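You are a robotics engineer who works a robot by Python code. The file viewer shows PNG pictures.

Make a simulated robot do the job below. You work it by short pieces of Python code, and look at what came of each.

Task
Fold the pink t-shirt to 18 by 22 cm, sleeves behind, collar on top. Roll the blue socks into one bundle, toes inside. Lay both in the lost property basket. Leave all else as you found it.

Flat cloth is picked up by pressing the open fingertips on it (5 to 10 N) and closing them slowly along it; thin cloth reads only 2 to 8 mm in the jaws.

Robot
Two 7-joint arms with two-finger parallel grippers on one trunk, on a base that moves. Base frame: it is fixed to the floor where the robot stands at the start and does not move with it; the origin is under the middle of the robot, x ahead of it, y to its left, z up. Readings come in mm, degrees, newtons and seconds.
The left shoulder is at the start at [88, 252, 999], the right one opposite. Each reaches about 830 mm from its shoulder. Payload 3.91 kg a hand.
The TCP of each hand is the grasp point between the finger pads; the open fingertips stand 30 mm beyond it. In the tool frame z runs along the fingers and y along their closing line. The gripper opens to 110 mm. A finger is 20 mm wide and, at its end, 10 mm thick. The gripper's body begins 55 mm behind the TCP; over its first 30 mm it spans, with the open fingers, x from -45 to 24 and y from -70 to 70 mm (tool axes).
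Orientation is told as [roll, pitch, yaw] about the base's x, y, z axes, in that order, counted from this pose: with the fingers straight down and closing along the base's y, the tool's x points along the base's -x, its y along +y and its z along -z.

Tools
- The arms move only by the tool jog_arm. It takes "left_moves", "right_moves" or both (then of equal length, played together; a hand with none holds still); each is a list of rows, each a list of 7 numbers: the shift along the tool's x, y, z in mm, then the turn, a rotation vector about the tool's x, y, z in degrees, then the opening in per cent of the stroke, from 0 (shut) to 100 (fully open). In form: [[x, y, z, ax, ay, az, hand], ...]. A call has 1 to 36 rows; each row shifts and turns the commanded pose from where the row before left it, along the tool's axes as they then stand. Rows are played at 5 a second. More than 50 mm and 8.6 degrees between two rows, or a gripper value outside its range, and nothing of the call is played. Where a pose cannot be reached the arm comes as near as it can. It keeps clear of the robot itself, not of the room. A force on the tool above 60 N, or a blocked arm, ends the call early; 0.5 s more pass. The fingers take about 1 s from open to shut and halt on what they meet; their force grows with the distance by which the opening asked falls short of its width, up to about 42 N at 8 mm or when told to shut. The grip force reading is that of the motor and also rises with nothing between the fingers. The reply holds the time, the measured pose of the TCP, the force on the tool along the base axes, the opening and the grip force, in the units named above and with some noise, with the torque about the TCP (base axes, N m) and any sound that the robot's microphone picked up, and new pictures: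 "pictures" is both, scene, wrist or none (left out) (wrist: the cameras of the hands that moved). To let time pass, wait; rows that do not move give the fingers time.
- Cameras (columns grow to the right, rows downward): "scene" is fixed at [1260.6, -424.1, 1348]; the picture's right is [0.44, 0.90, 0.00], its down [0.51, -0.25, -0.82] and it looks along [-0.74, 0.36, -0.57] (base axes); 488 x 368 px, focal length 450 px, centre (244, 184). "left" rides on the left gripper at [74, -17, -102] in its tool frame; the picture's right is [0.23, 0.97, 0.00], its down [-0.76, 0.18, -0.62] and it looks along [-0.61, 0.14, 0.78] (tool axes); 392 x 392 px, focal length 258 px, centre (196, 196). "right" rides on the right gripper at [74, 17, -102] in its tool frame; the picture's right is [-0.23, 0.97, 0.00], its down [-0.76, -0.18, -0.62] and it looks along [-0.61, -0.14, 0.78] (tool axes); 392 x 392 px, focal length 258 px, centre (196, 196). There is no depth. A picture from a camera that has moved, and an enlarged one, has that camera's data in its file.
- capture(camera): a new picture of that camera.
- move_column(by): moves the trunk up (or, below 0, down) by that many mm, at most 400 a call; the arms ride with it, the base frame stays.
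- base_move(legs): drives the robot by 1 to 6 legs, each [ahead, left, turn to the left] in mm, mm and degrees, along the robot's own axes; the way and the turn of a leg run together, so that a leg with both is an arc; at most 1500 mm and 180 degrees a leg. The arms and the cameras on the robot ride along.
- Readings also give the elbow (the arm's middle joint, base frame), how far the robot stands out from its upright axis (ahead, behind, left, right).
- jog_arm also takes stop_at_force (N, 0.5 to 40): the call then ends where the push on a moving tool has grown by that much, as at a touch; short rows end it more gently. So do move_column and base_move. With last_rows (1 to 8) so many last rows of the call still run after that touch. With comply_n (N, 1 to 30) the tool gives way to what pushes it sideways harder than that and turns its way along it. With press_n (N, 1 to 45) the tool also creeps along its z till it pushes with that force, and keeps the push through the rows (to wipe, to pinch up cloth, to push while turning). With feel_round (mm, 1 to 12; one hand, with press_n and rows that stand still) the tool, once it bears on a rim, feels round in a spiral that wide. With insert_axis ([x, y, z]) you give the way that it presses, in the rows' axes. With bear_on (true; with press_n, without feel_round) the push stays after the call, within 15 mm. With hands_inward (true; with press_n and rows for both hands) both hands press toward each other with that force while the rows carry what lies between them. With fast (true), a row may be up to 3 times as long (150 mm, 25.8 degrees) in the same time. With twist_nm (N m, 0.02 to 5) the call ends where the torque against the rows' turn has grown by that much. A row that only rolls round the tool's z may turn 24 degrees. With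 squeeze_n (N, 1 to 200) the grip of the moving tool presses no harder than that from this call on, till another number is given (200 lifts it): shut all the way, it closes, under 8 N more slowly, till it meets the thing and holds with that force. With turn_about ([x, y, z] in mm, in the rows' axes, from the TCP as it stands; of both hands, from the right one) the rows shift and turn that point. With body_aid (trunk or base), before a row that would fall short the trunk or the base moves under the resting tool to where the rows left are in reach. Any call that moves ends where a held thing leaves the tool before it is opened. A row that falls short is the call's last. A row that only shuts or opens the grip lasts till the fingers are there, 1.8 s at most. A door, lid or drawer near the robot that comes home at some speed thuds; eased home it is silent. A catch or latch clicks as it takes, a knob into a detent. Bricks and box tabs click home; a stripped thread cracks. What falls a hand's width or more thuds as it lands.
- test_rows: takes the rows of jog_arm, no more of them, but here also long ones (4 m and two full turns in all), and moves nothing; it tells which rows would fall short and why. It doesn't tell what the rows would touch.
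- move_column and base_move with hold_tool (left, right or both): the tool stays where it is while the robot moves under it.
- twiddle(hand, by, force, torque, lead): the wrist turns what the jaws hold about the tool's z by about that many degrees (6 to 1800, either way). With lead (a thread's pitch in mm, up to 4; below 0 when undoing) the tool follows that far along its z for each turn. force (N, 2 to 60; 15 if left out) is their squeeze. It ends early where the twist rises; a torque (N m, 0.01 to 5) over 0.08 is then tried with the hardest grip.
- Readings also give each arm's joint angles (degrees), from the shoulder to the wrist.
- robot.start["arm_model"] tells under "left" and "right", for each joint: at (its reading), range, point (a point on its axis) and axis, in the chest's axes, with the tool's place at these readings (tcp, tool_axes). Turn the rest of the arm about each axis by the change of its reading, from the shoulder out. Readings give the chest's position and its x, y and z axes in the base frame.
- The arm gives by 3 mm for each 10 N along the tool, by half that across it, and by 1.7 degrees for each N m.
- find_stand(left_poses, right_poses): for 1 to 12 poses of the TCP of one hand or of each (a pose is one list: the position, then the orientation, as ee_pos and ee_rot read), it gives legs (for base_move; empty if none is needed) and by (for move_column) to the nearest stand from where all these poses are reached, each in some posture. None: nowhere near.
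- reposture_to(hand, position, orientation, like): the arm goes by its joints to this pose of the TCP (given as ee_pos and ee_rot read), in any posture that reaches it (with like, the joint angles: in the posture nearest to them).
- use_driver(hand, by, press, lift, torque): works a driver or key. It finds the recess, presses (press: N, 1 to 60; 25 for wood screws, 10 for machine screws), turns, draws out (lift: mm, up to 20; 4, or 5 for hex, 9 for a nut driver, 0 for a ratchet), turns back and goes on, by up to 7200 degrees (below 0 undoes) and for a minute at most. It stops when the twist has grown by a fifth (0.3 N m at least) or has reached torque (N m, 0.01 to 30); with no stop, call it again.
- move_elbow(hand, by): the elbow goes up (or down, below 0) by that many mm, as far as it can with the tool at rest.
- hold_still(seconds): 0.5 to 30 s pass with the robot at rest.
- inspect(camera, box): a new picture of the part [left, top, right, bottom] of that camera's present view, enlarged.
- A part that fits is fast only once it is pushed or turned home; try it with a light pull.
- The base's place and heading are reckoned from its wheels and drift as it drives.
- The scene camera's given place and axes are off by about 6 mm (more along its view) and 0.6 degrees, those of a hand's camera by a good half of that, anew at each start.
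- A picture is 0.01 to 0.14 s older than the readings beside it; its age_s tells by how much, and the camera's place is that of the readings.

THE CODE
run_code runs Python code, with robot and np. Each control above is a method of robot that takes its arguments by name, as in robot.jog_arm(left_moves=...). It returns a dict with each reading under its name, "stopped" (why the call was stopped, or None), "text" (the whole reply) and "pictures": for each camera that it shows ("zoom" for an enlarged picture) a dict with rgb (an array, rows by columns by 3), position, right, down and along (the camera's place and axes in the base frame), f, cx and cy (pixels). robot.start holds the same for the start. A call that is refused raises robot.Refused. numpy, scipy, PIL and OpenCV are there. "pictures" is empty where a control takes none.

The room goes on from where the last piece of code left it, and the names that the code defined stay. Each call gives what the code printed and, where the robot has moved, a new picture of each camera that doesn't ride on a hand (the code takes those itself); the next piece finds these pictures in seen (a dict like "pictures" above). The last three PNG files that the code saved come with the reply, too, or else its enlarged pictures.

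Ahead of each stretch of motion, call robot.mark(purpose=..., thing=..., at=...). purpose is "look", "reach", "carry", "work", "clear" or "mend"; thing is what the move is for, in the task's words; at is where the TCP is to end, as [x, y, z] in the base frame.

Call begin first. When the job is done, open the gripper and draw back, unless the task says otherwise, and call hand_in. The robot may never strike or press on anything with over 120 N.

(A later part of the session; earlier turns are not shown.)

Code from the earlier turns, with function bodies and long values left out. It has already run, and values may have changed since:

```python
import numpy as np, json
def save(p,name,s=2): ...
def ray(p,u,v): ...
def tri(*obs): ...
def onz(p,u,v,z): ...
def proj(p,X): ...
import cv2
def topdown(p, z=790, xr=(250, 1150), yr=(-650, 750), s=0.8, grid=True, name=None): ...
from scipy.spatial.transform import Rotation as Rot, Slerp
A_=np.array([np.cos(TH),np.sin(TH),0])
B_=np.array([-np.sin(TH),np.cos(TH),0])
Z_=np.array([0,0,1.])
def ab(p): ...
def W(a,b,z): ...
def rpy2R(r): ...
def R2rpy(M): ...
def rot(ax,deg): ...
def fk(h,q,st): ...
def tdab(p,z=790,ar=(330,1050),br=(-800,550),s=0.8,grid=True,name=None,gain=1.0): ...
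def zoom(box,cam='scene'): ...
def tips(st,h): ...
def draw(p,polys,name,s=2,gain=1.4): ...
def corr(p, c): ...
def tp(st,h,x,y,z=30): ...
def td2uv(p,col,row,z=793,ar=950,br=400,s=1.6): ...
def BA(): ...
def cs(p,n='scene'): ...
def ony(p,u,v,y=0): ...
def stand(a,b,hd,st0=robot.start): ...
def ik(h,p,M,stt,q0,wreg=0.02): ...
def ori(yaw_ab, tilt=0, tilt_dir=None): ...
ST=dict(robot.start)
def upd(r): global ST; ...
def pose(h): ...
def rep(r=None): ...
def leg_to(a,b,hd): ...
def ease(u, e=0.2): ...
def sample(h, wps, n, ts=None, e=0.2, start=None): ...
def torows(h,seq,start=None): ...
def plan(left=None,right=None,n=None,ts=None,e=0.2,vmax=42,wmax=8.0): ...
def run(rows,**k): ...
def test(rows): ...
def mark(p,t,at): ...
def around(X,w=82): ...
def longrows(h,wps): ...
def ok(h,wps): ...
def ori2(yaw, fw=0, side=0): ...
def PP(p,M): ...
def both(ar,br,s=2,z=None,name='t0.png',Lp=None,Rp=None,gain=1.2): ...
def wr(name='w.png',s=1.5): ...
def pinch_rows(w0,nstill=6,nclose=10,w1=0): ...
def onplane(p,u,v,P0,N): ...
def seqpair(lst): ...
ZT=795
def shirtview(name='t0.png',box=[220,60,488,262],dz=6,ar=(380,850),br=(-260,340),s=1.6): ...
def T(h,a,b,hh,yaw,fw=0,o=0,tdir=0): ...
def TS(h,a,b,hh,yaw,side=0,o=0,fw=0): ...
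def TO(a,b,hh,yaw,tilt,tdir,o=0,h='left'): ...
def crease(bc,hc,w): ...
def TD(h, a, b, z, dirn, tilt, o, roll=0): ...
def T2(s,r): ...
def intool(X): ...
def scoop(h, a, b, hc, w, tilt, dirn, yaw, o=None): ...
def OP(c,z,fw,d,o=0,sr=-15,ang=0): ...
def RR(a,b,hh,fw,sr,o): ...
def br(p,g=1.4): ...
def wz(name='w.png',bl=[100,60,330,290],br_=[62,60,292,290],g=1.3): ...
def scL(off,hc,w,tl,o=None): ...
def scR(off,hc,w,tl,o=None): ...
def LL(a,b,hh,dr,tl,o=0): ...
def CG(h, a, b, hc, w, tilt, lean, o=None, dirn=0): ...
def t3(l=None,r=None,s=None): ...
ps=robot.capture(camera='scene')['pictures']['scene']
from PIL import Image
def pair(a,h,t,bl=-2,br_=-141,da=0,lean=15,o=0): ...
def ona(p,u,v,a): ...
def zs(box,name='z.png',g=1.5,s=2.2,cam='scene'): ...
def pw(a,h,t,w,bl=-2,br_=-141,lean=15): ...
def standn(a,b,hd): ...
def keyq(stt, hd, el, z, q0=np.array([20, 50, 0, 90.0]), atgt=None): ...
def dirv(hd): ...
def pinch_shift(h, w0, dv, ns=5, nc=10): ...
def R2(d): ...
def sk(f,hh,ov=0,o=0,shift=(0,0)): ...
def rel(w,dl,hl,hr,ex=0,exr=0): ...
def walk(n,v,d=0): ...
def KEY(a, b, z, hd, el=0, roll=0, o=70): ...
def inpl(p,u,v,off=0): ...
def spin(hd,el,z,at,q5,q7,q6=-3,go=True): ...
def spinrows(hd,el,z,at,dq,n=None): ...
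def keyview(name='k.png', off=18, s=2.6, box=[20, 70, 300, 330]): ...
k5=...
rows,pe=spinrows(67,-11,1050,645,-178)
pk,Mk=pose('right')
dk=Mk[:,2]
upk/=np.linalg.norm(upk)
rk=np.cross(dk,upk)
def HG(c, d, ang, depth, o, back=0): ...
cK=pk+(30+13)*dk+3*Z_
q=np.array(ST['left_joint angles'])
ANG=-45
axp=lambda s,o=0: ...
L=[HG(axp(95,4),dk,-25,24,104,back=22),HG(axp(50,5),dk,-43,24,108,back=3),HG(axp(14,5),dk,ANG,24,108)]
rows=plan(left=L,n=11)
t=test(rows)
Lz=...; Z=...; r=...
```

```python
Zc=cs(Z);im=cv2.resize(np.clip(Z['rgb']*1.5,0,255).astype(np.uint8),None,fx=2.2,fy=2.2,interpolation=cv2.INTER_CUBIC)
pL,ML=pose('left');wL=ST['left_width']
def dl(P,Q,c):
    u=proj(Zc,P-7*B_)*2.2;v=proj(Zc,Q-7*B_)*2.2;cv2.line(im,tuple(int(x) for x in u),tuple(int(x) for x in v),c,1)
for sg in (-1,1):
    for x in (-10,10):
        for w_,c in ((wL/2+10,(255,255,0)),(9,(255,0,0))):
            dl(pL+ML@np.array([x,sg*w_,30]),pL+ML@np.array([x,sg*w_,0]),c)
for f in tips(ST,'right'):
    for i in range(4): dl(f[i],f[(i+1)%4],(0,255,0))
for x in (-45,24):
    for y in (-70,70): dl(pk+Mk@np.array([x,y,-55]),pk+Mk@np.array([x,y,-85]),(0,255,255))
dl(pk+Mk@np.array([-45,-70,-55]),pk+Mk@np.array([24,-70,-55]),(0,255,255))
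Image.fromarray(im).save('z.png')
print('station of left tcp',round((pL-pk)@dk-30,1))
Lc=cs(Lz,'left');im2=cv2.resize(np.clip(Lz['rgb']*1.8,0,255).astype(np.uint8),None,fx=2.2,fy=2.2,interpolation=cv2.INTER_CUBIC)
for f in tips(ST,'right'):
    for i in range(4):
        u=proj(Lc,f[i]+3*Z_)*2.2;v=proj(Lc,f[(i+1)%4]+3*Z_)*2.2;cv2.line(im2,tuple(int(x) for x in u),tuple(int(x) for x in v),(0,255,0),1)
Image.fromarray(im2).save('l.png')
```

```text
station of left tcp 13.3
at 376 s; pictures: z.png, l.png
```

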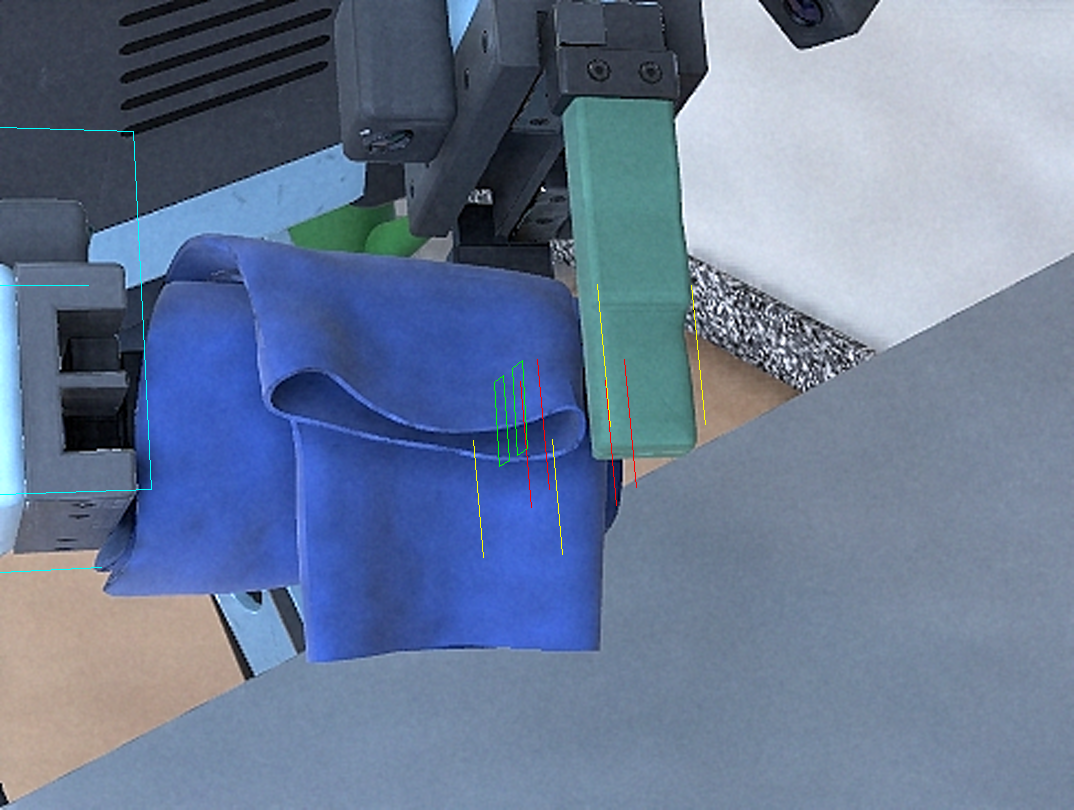

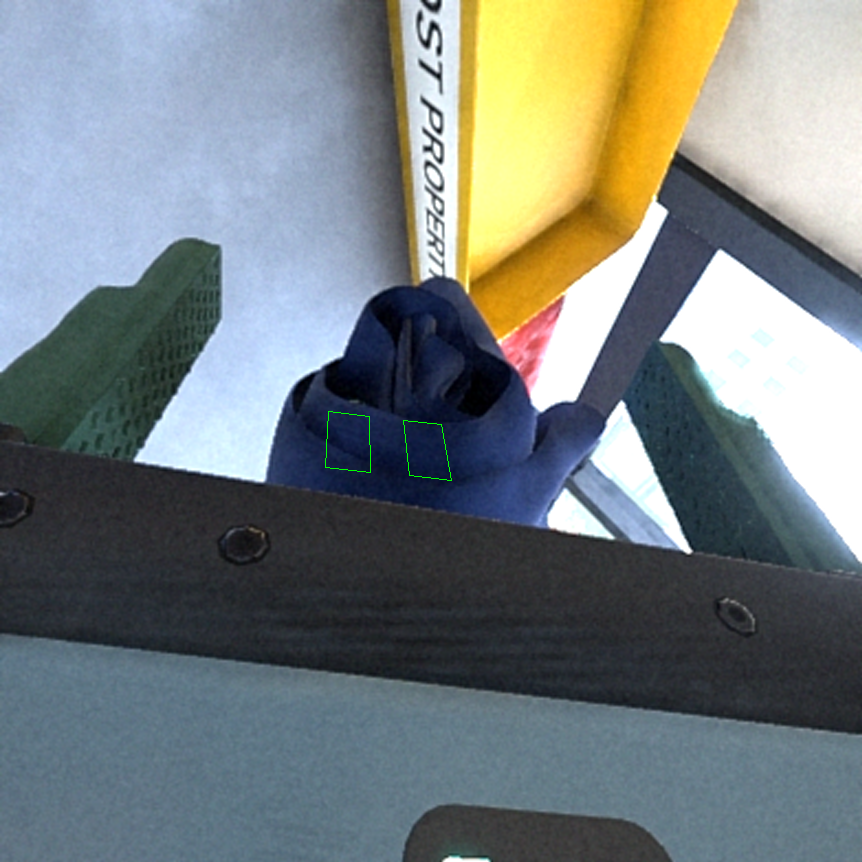

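```python
ws=[96,84,72,60,50,41,33,26,20,14,8,0,0]
L=[HG(axp(12.8,5*max(0,(w-30))/70),dk,ANG,25,w) for w in ws]
r=run({'left_moves':torows('left',L)})
Z=zs([60,90,260,240],'z.png',1.5,2.2);Lz=zs([80,80,320,300],'l.png',1.8,2.2,'left')
```

```text
left ab [ 661.8 -511.1 1048.8] rpy [  44.6  -10.8 -112.4] w 14.6 gf 41.9 F [8.4 5.3 5. ] elb [ 566. -130. 1210.] q [111.  16. -95. 117.  45. -69.   2.]
right ab [ 642.2 -556.4 1047.4] rpy [-73.  -49.  144.2] w 8.3 gf 6.4 F [-7.5 -5.7 -4.6] elb [ 426. -992. 1153.] q [  92.   66.  -95.  129. -153.   -0. -174.]
base [ 208. -457.] 20.3 t 384.1 chest [ 231. -456. 1209.]
at 386 s; pictures: scene, z.png, l.png
```

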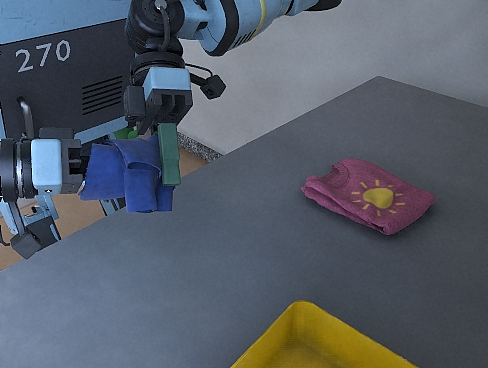

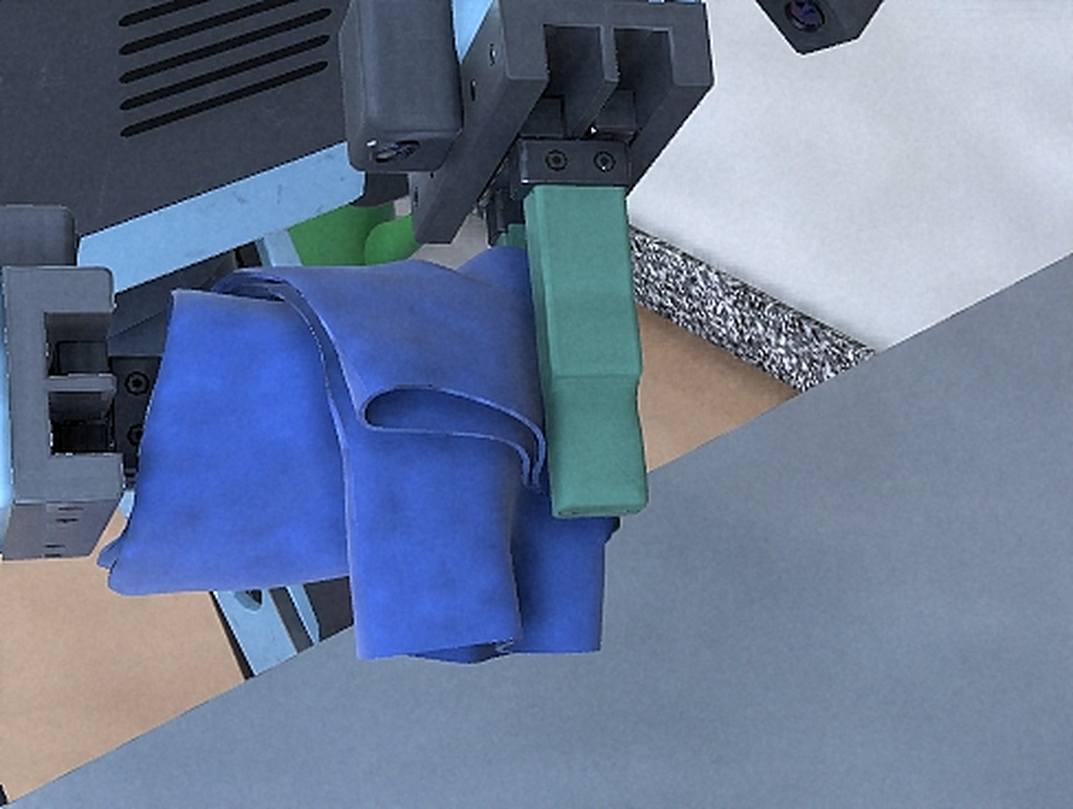

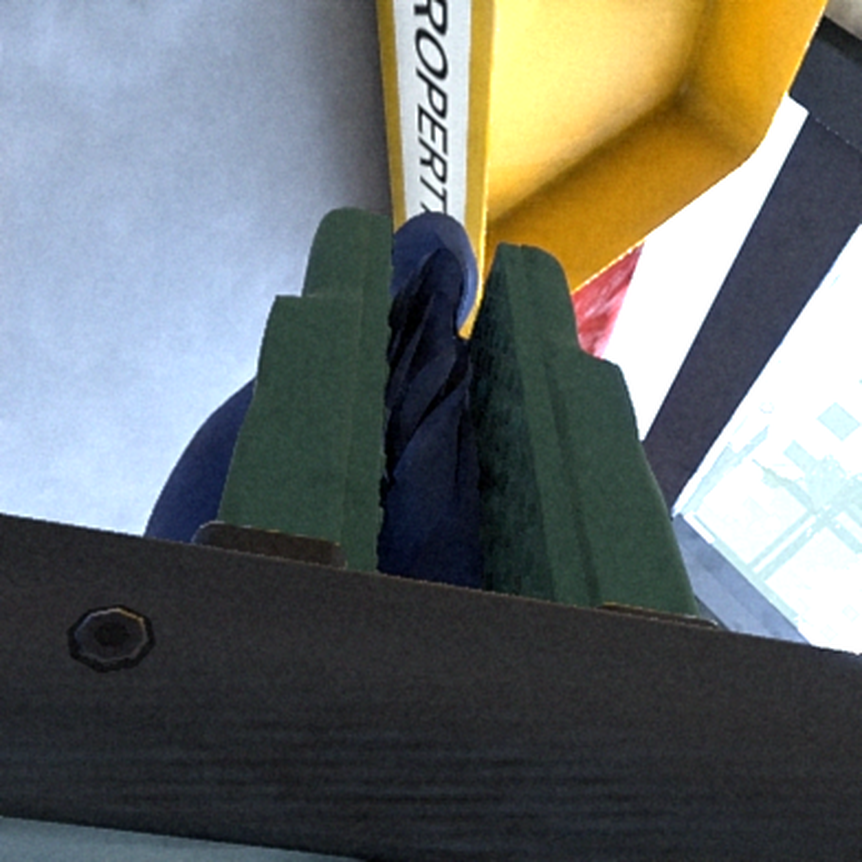

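```python
def axr(h,ds,o):
    p,M=pose(h);v=M.T@dk
    return [[*(float(x) for x in v*d),0,0,0,oo/1.1] for d,oo in zip(ds,o)]
ds=[2,1,0,0,2,4,6,7,7,6,4]
rows={'left_moves':axr('left',ds,[0]*11),'right_moves':[[0,0,0,0,0,0,14/1.1]]*11}
mark('work','blue socks',pose('left')[0]+100*dk)
r=run(rows)
Z=zs([60,90,260,240],'z.png',1.5,2.2);Rz=zs([0,0,392,392],'r.png',1.5,2.2,'right')
```

```text
left ab [ 672.9 -478.2 1039.9] rpy [  45.   -10.5 -112.6] w 8.2 gf 36.6 F [ 0.2 -0.9 -0.3] elb [ 557.  -97. 1204.] q [110.  21. -96. 119.  44. -66.  -1.]
right ab [ 645.3 -554.6 1050. ] rpy [-73.  -49.4 143.9] w 14.5 gf 0.1 F [0.4 0.9 0.6] elb [ 429. -991. 1153.] q [  93.   66.  -95.  128. -153.    0. -174.]
base [ 208. -457.] 20.3 t 389.2 chest [ 231. -455. 1209.]
at 389 s; pictures: scene, z.png, r.png
```

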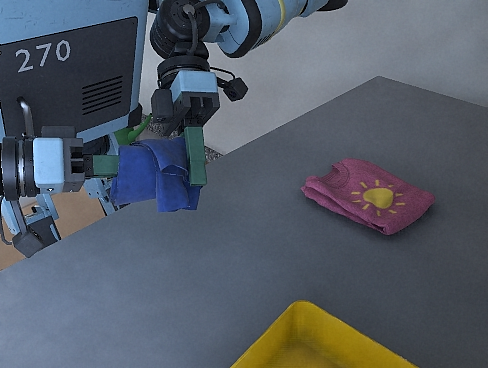

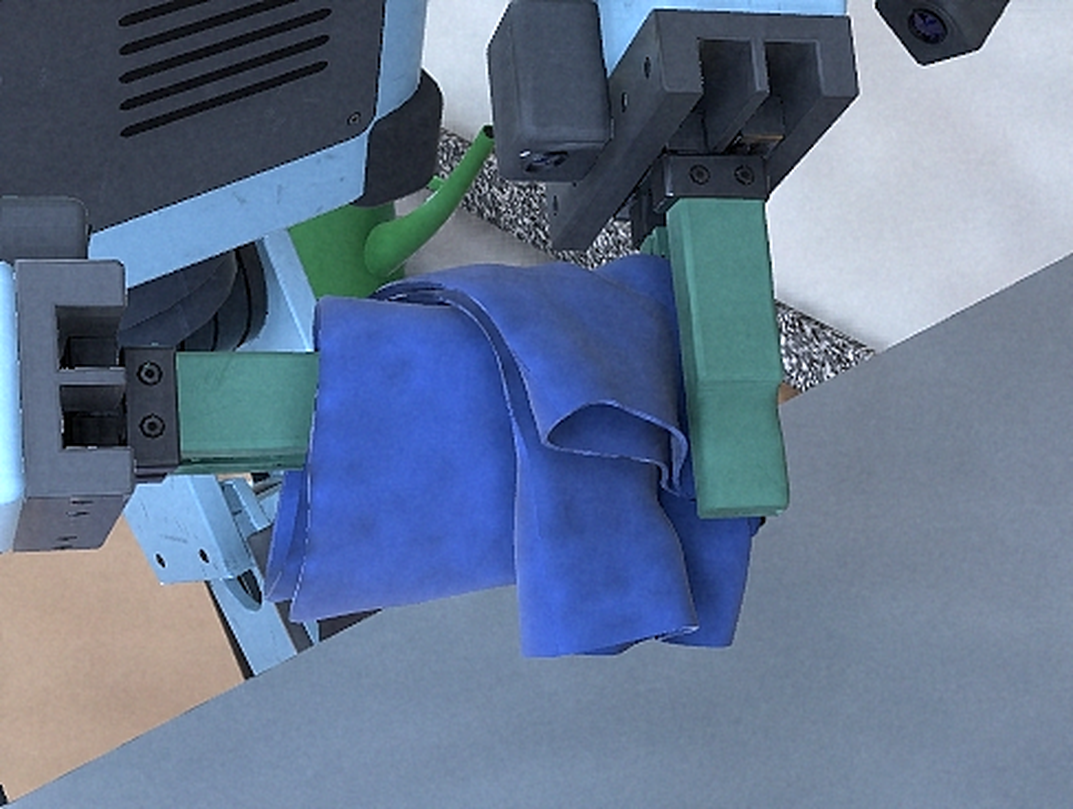

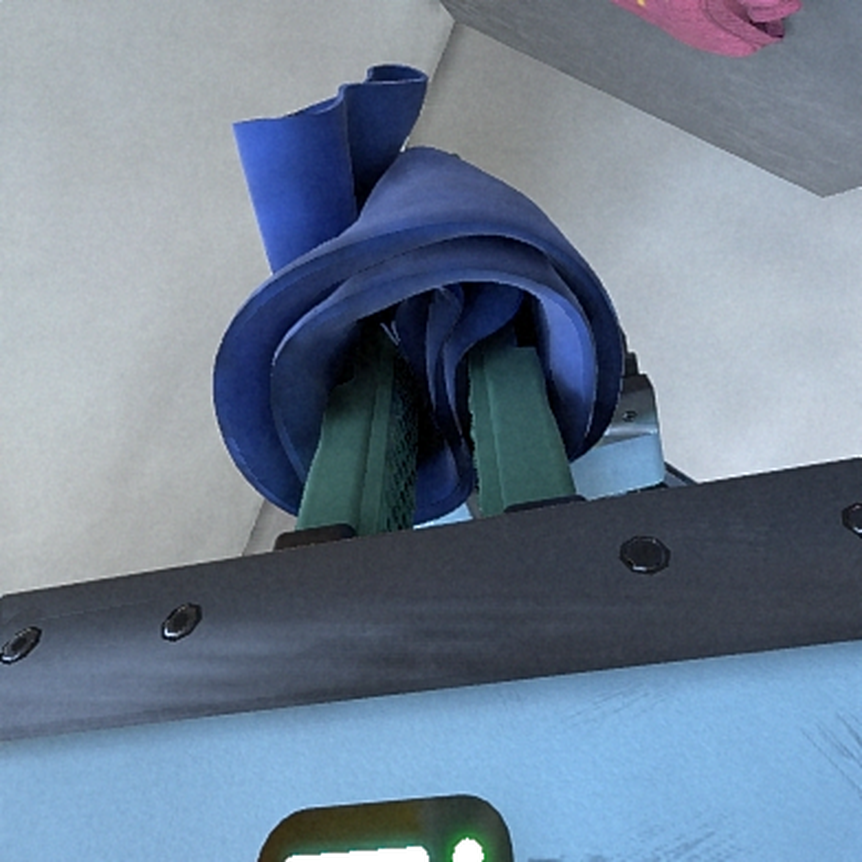

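```python
ds=[4,7,9,10,10,9,8,6,3]
r=run({'left_moves':axr('left',ds,[0]*9)})
Z=zs([80,90,280,260],'z.png',1.5,2.2);Rz=zs([0,0,392,392],'r.png',1.5,2.2,'right');Lz=zs([80,80,320,300],'l.png',1.8,2.2,'left')
```

```text
left ab [ 698.1 -418.2 1027.7] rpy [  45.   -10.5 -112.7] w 8.2 gf 37.0 F [ 0.1 -0.8 -0.1] elb [ 533.  -42. 1201.] q [110.  32. -98. 120.  44. -59.  -8.]
right ab [ 645.2 -554.8 1050. ] rpy [-73.  -49.4 143.9] w 14.5 gf 0.0 F [0.3 0.2 0.3] elb [ 429. -991. 1154.] q [  92.   66.  -94.  128. -153.    0. -174.]
base [ 208. -457.] 20.3 t 391.6 chest [ 231. -456. 1209.]
at 392 s; pictures: scene, z.png, r.png, l.png
```

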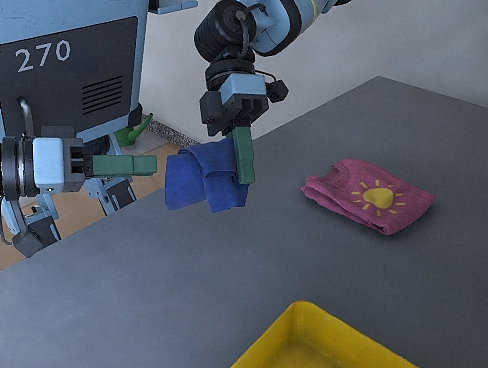

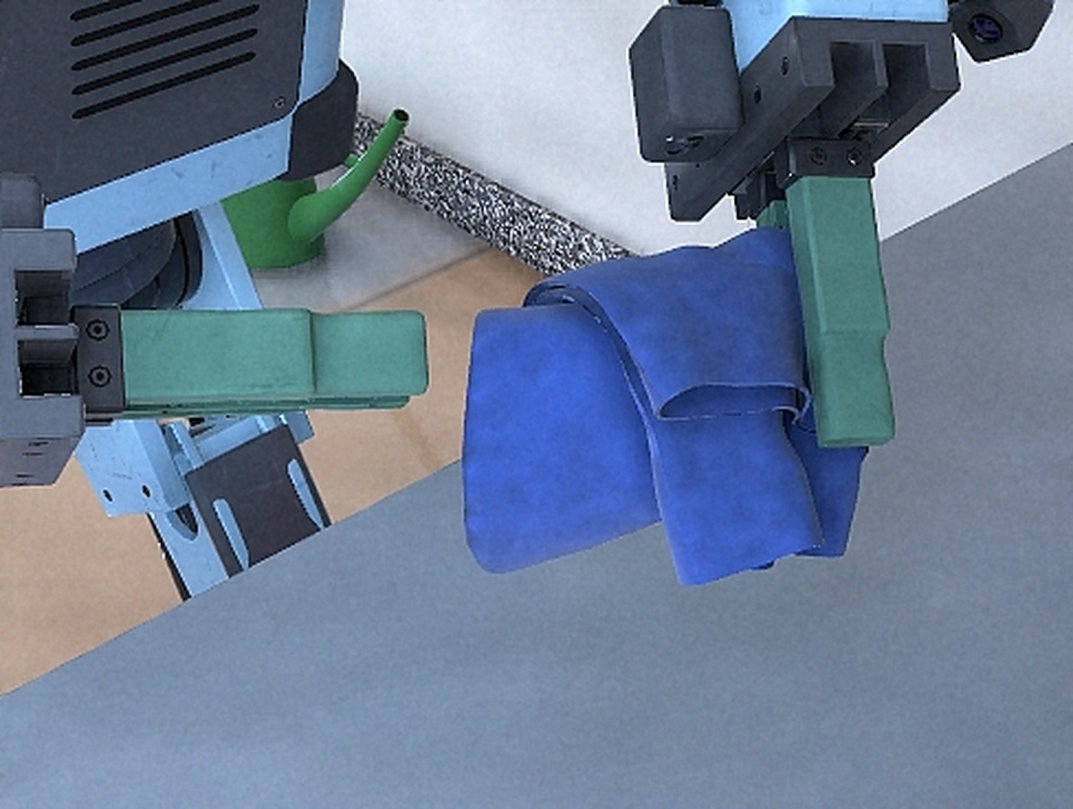

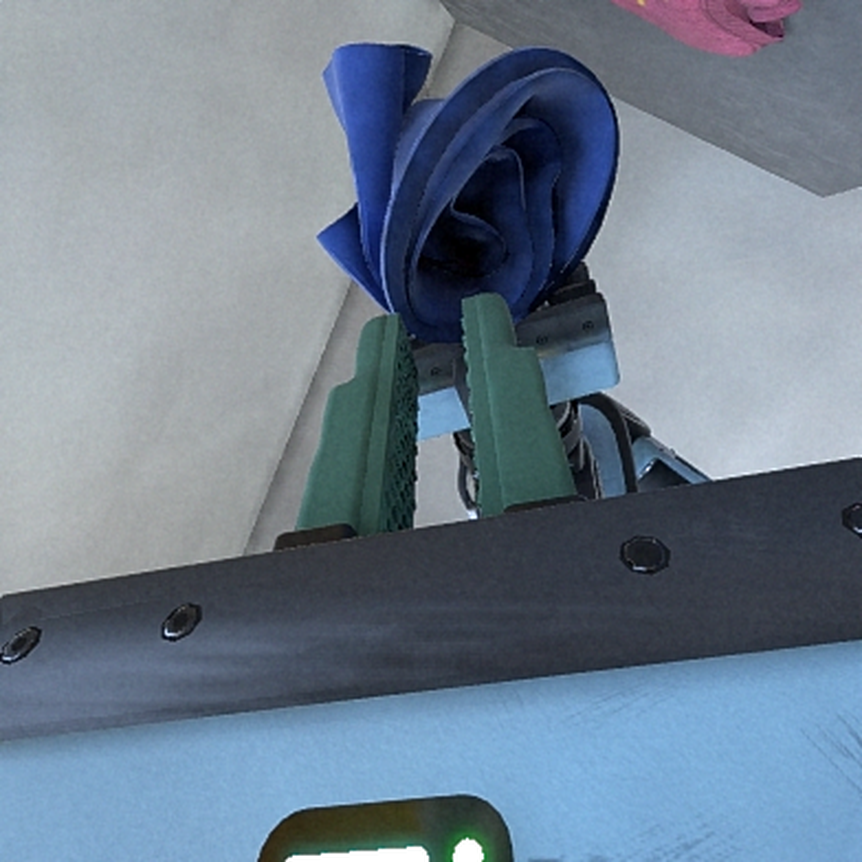

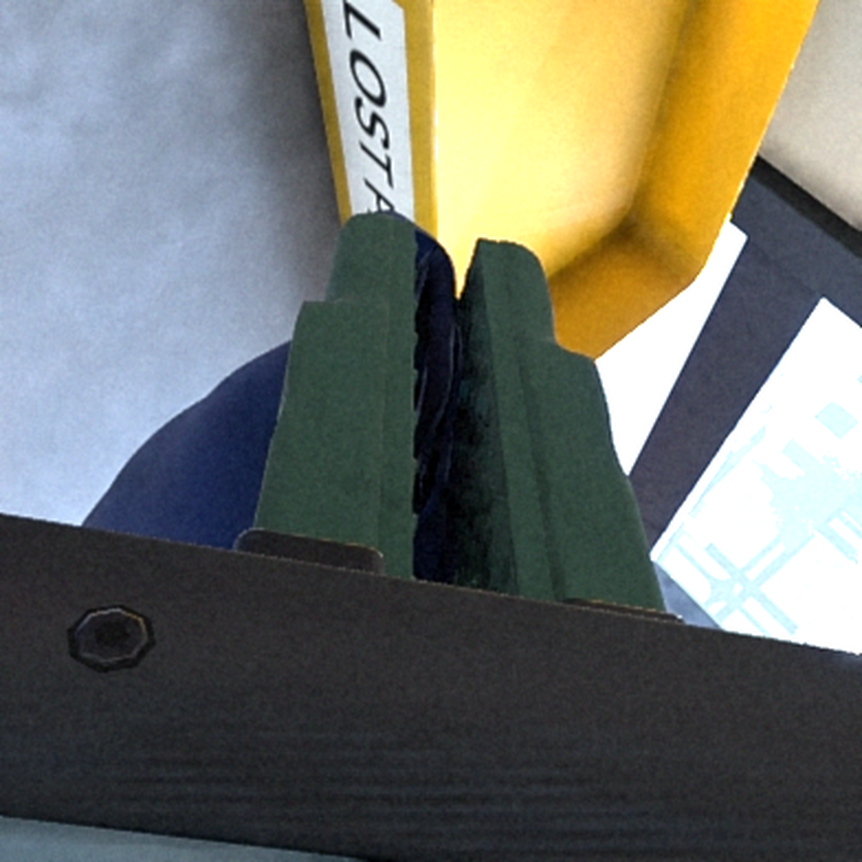

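```python
pn=robot.capture(camera='scene')['pictures']['scene']
a=cv2.resize(np.clip(ps['rgb'][0:230,60:290]*1.6,0,255).astype(np.uint8),None,fx=3.2,fy=3.2,interpolation=cv2.INTER_CUBIC)
b=cv2.resize(np.clip(pn['rgb'][20:250,0:230]*1.6,0,255).astype(np.uint8),None,fx=3.2,fy=3.2,interpolation=cv2.INTER_CUBIC)
Image.fromarray(np.hstack([a,b])).save('z.png')
Lp=robot.capture(camera='left')['pictures']['left']
Lc=cs(Lp,'left')
t1=tdab(Lc,z=ZT+5,ar=(760,1200),br=(-950,-330),s=1.15,gain=0.9);t2=tdab(Lc,z=ZT+80,ar=(760,1200),br=(-950,-330),s=1.15,gain=0.9)
Image.fromarray(np.hstack([t1,t2])).save('t0.png')
Image.fromarray(Lp['rgb']).resize((900,900),Image.LANCZOS).save('l.png')
```

```text
at 392 s; pictures: z.png, t0.png, l.png
```

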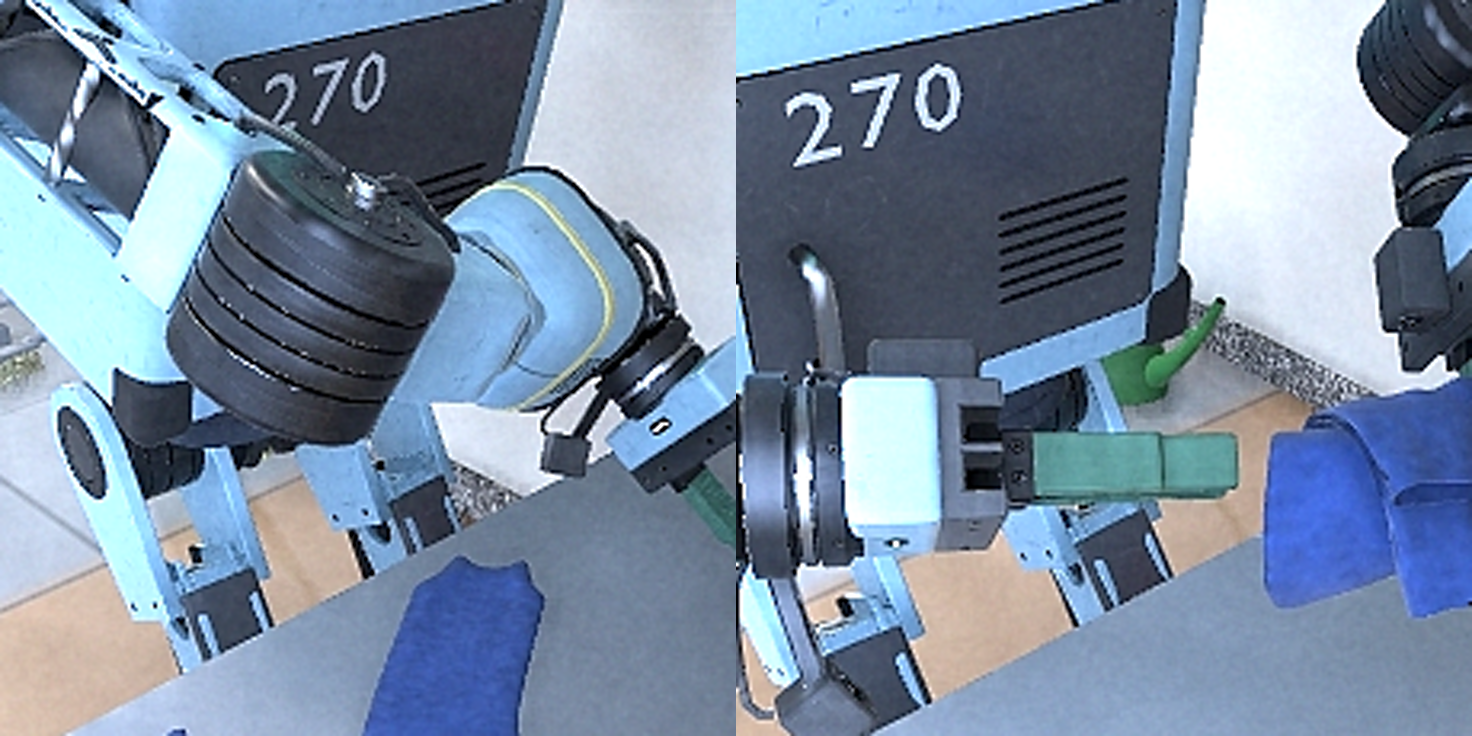

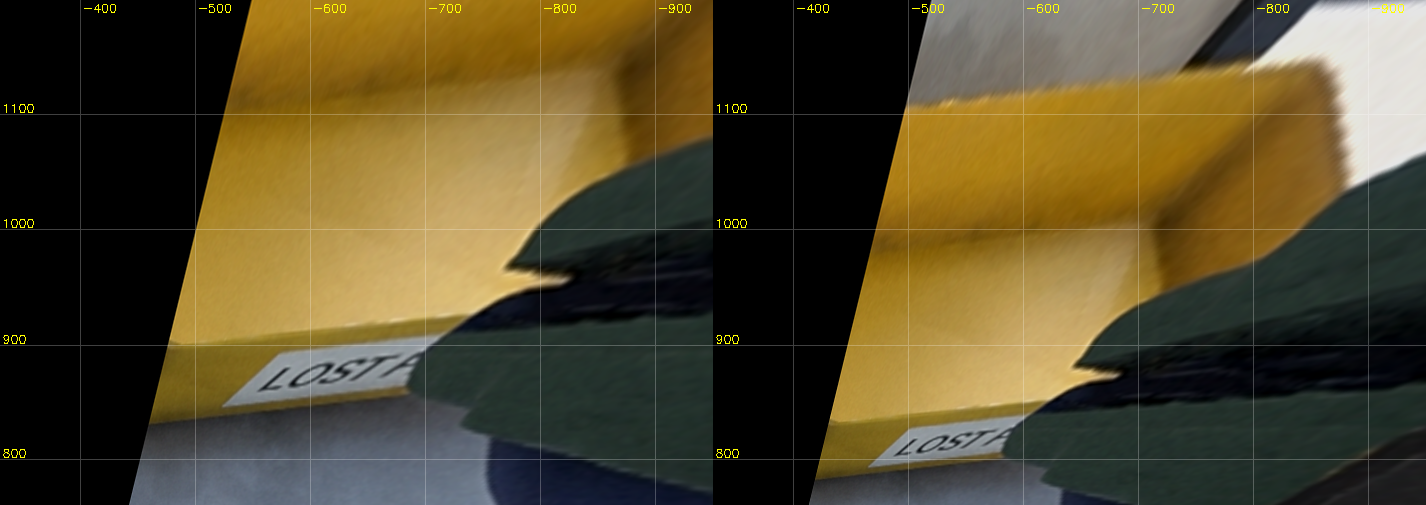

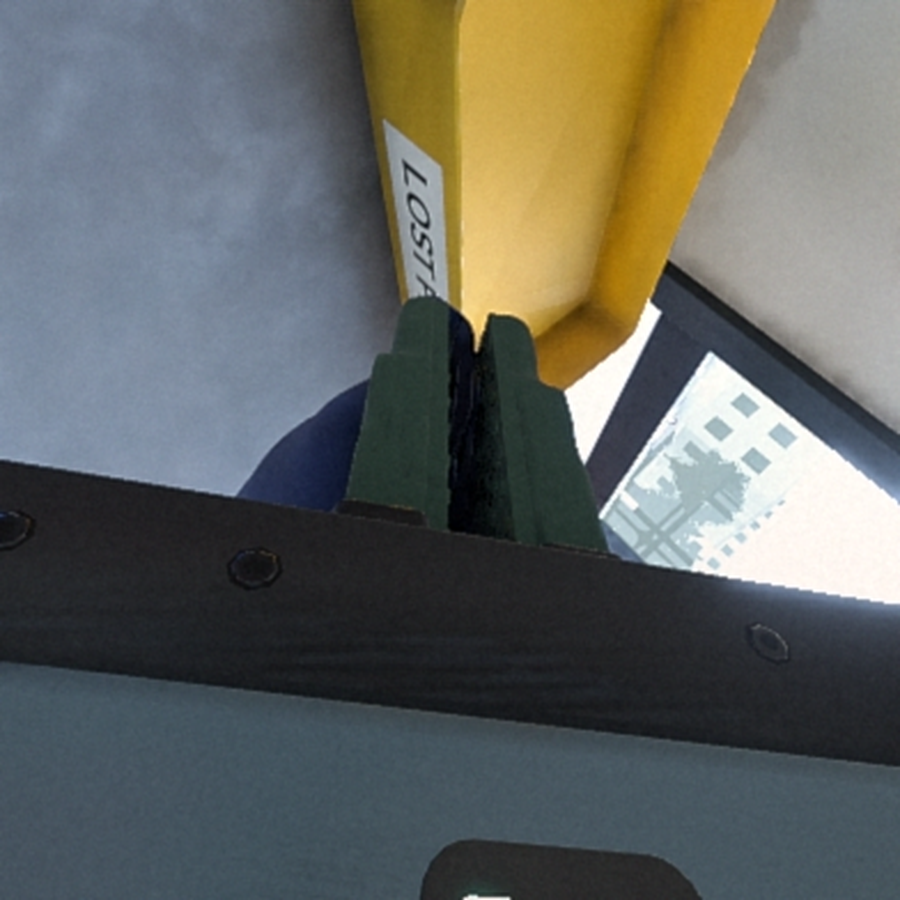

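```python
c1=cs(ps);c2=dict(cs(pn));sh=W(208,-457.3,0)-W(207,-222,0);c2['position']=np.array(c2['position'])-sh
for nm,u1,u2 in [('zero',(175.6,26),(63.1,50.3)),('vent',(211.6,51.3),(122.2,76.3)),('bumper',(213,97),(134,124.7)),('knee',(60+447/3.2,502/3.2),((1157-736)/3.2,20+540/3.2))]:
    X,e=tri((c1,*u1),(c2,*u2));print(nm,ab(X).round(),'rel base',(ab(X)-[207,-222,0]).round(),e)
print(robot.start['chest position'],robot.start['chest axes'],robot.start['trunk travel left (down, up)'],robot.start['stands out'],robot.start['left_elbow'],robot.start['right_elbow'])
print(ST['chest position'],ST['chest axes'])
```

```text
zero [ 316. -242. 1094.] rel base [ 109.  -20. 1094.] [0.7, 0.7]
vent [ 282. -121. 1009.] rel base [  75.  101. 1009.] [0.2, 0.2]
bumper [243. -88. 875.] rel base [ 36. 134. 875.] [0.8, 0.8]
knee [163. -76. 654.] rel base [-44. 146. 654.] [1.2, 1.2]
[71.8, -0.1, 1011.1] [[0.8114, 0.0, -0.5844], [0.0, 1.0, 0.0], [0.5844, 0.0, 0.8114]] [-259.0, 256.0] [530.0, 320.0, 580.0, 540.0] [284.0, 507.9, 1085.0] [307.9, -468.9, 1125.9]
[360.8, -361.8, 1209.4] [[0.8863, 0.3275, -0.3276], [-0.3466, 0.938, 0.0], [0.3073, 0.1136, 0.9448]]
at 392 s; pictures: none, as the robot has not moved
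```

```python
def dvec(hd,el): return rot([0,0,1],hd)@A_*np.cos(np.radians(el))+Z_*np.sin(np.radians(el))
p0,M0=pose('right')
n1=17;tot=400
prof=np.array([0.5,0.9]+[1]*(n1-2));prof=prof/prof.sum()*tot
print(prof.max())
n1=18;prof=np.array([0.4,0.8]+[1]*(n1-3)+[0.7]);prof=prof/prof.sum()*tot;print(prof.max())
rr=[[0,0,0,0,0,float(a),(14.5+25*(i+1)/n1)/1.1] for i,a in enumerate(prof)]
M1=M0@rot([0,0,1],tot)
tgt=CG('right',690,-610,240,50,0,12)
n2=12
seq=[]
from scipy.spatial.transform import Slerp
sl=Slerp([0,1],Rot.from_matrix([M1,tgt[1]]))
for i in range(1,n2+1):
    s=i/n2;u=s if s<0.8 else 0.8+0.2*(1-(1-(s-0.8)/0.2)**1.3)
    seq.append((p0+(tgt[0]-p0)*u,sl(u).as_matrix(),40+10*s))
rr+=torows('right',seq,start=(p0,M1))
Lw=[HG(W(735,-398,1042),dvec(78,-11),-25,25,0),HG(W(790,-388,1056),dvec(96,-10),0,25,0)]
ll_=plan(left=Lw,n=len(rr))['left_moves']
rows={'left_moves':ll_,'right_moves':rr};print(len(rr),np.linalg.norm(np.array(rr)[n1:,3:6],axis=1).max(),ab(tgt[0]))
t=test(rows)
if 'every row' in t['text']:
    mark('carry','blue socks',W(905,-470,850))
    r=run(rows)
    Z=zs([120,90,380,290],'z.png',1.5,2.2);wr()
```

```text
24.39024390243903
23.668639053254438
30 6.6160914443499035 [ 715.         -616.23735072 1066.34442802]
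every row is in reach
left ab [ 790.1 -387.6 1061. ] rpy [  0.1  -9.8 -84. ] w 8.0 gf 35.9 F [-0.3 -0.2 -0.3] elb [ 567. -139. 1236.] q [115.  14. -92.  66. 101. -84. -34.]
right ab [ 714.9 -615.8 1066.3] rpy [  0.1 -12.2  89.8] w 50.3 gf 0.2 F [ 0.3 -0.1 -0.2] elb [ 508. -849. 1376.] q [ 149.   30. -139.   99.  -47.   55.  133.]
base [ 208. -457.] 20.3 t 399.6 chest [ 232. -456. 1209.]
at 402 s; pictures: scene, z.png, w.png
```

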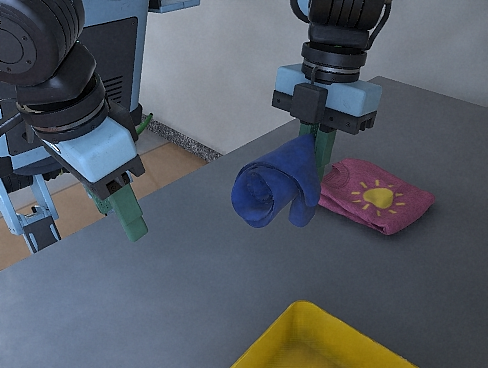

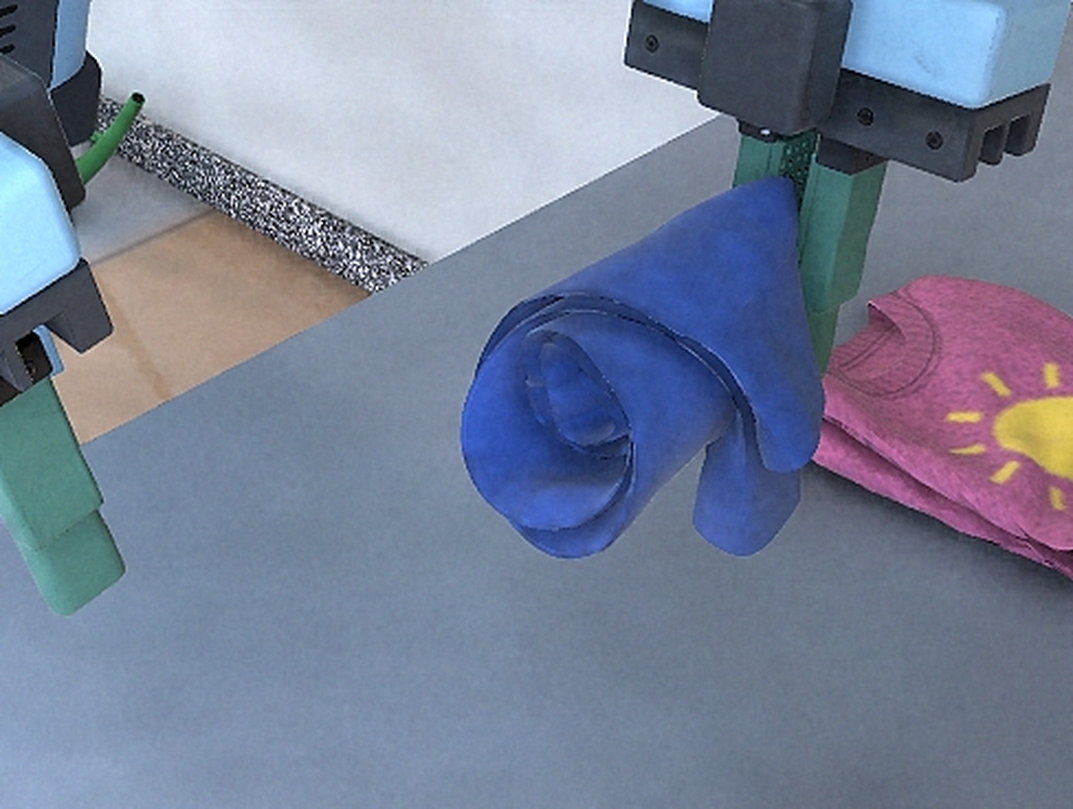

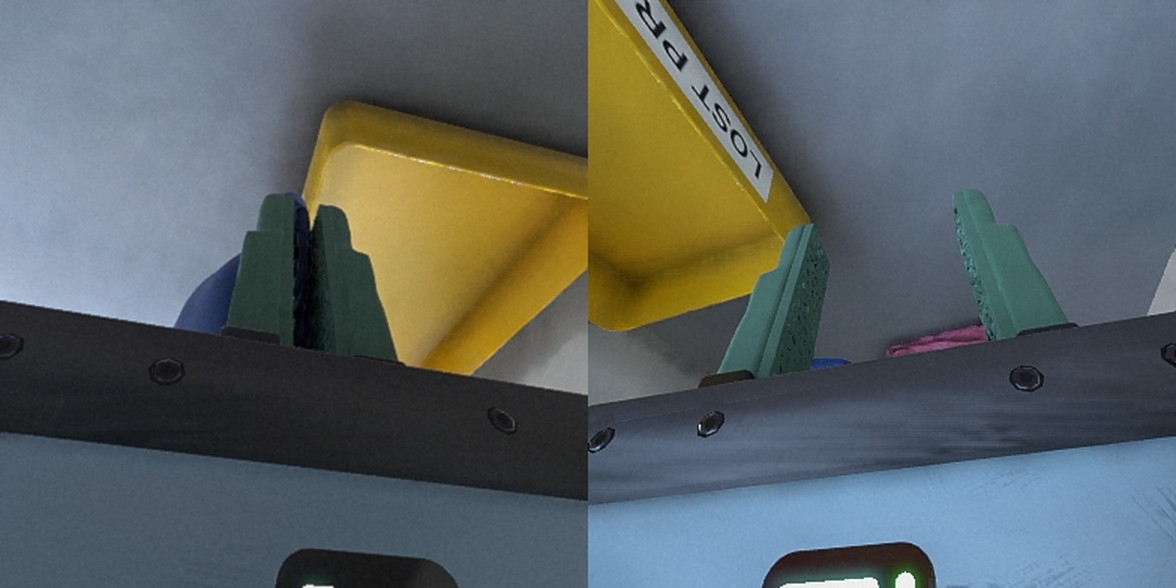

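```python
mark('carry','blue socks',W(905,-470,850))
r=upd(robot.move_column(by=-85));rep(r)
leg=leg_to(316,-538,20.3);print(leg)
r=upd(robot.base_move(legs=[leg]));rep(r);print(ST['stands out'],ST['chest axes'])
Z=zs([100,170,380,368],'z.png',1.4,2.2);wr()
```

```text
left ab [ 789.4 -388.1  978. ] rpy [  0.  -10.  -84.1] w 7.8 gf 35.8 F [-0.2 -0.  -0.2] elb [ 591. -147. 1050.] q [ 106.   12.  -58.   75.   74. -105.  -30.]
right ab [ 715.  -616.4  982. ] rpy [  0.1 -12.2  90.2] w 50.3 gf 0.2 F [ 0.5 -0.2  0.3] elb [ 533. -898. 1228.] q [ 148.   42. -119.  105.  -64.   67.  146.]
base [ 208. -457.] 20.3 t 404.2 chest [ 259. -455. 1120.]
[104.32969360709289, -85.4202697331917, 0.0]
left ab [ 897.6 -466.9  976.1] rpy [ -0.1 -10.  -84. ] w 7.8 gf 36.1 F [-0.1  0.1 -0.3] elb [ 697. -225. 1049.] q [ 106.   12.  -58.   75.   74. -105.  -30.]
right ab [ 822.9 -695.2  981.2] rpy [  0.2 -12.2  90.2] w 50.3 gf 0.0 F [ 0.6 -0.5  0.1] elb [ 642. -977. 1228.] q [ 148.   42. -119.  105.  -64.   67.  146.]
base [ 315. -535.] 20.0 t 409.9 chest [ 366. -534. 1119.]
[640.0, 300.0, 370.0, 530.0] [[0.8198, 0.3037, -0.4854], [-0.3473, 0.9377, 0.0002], [0.4552, 0.1684, 0.8743]]
at 410 s; pictures: scene, z.png, w.png
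```

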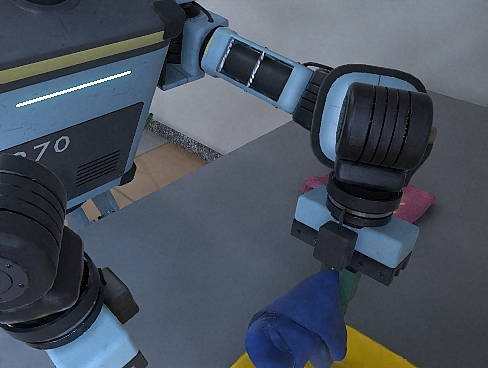

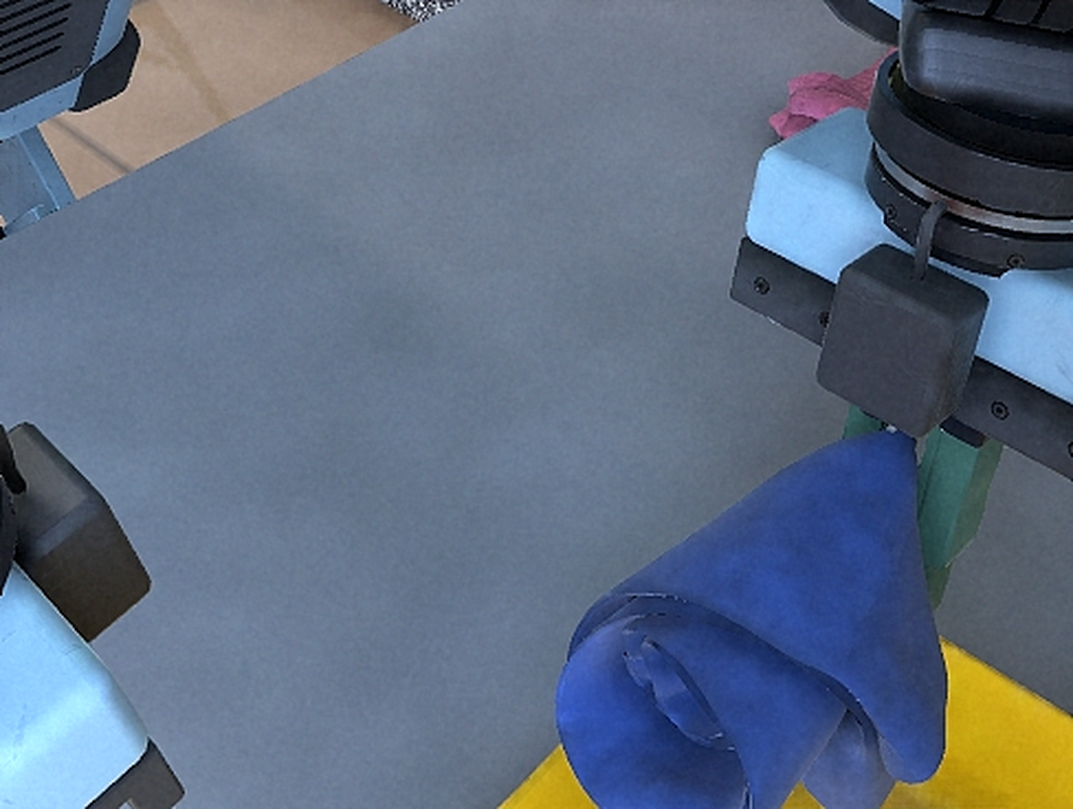

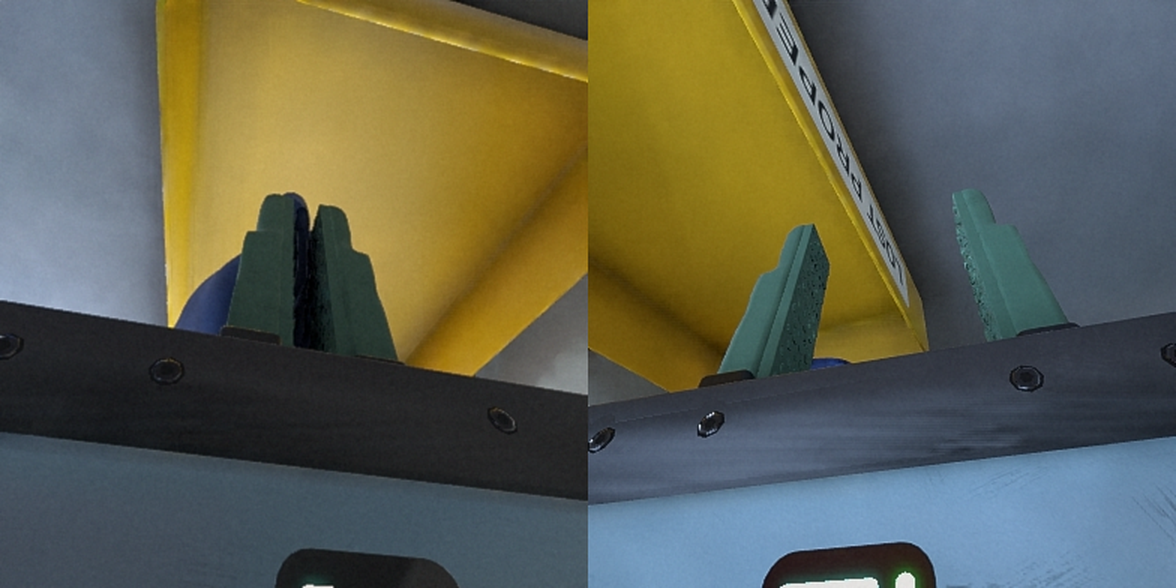

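```python
Lp=robot.capture(camera='left')['pictures']['left'];Rp=robot.capture(camera='right')['pictures']['right']
Lc=cs(Lp,'left');Rc=cs(Rp,'right')
t1=tdab(Lc,z=ZT+5,ar=(780,1160),br=(-700,-380),s=1.5,gain=0.9);t2=tdab(Lc,z=ZT+78,ar=(780,1160),br=(-700,-380),s=1.5,gain=0.9);t3=tdab(Rc,z=ZT+78,ar=(780,1160),br=(-700,-380),s=1.5,gain=1.1)
Image.fromarray(np.hstack([t1,t2,t3])).save('t0.png')
# roll's outline from the two scene pictures, before and after the step
Zo=cs(zoom([200,250,380,368]));Z2=zs([200,250,380,368],'z.png',1.4,2.2)
pL,ML=pose('left')
def onb(p,u,v,b):
    o,d=ray(p,u,v);t=(b-o@B_)/(d@B_);return ab(o+t*d).round()
Zc=cs(Z)
for nm,(u,v),b in [('near side',(557,700),-560),('top',(640,595),-555),('far side',(755,770),-560),('A cuff',(915,780),-520),('clamp top',(895,432),-470)]:
    print(nm,onb(Zc,u/2.2,v/2.2,b-6))
```

```text
near side [ 851. -566.  927.]
top [ 875. -561.  988.]
far side [ 920. -566.  967.]
A cuff [ 942. -526.  946.]
clamp top [ 891. -476.  999.]
at 410 s; pictures: t0.png, z.png
```

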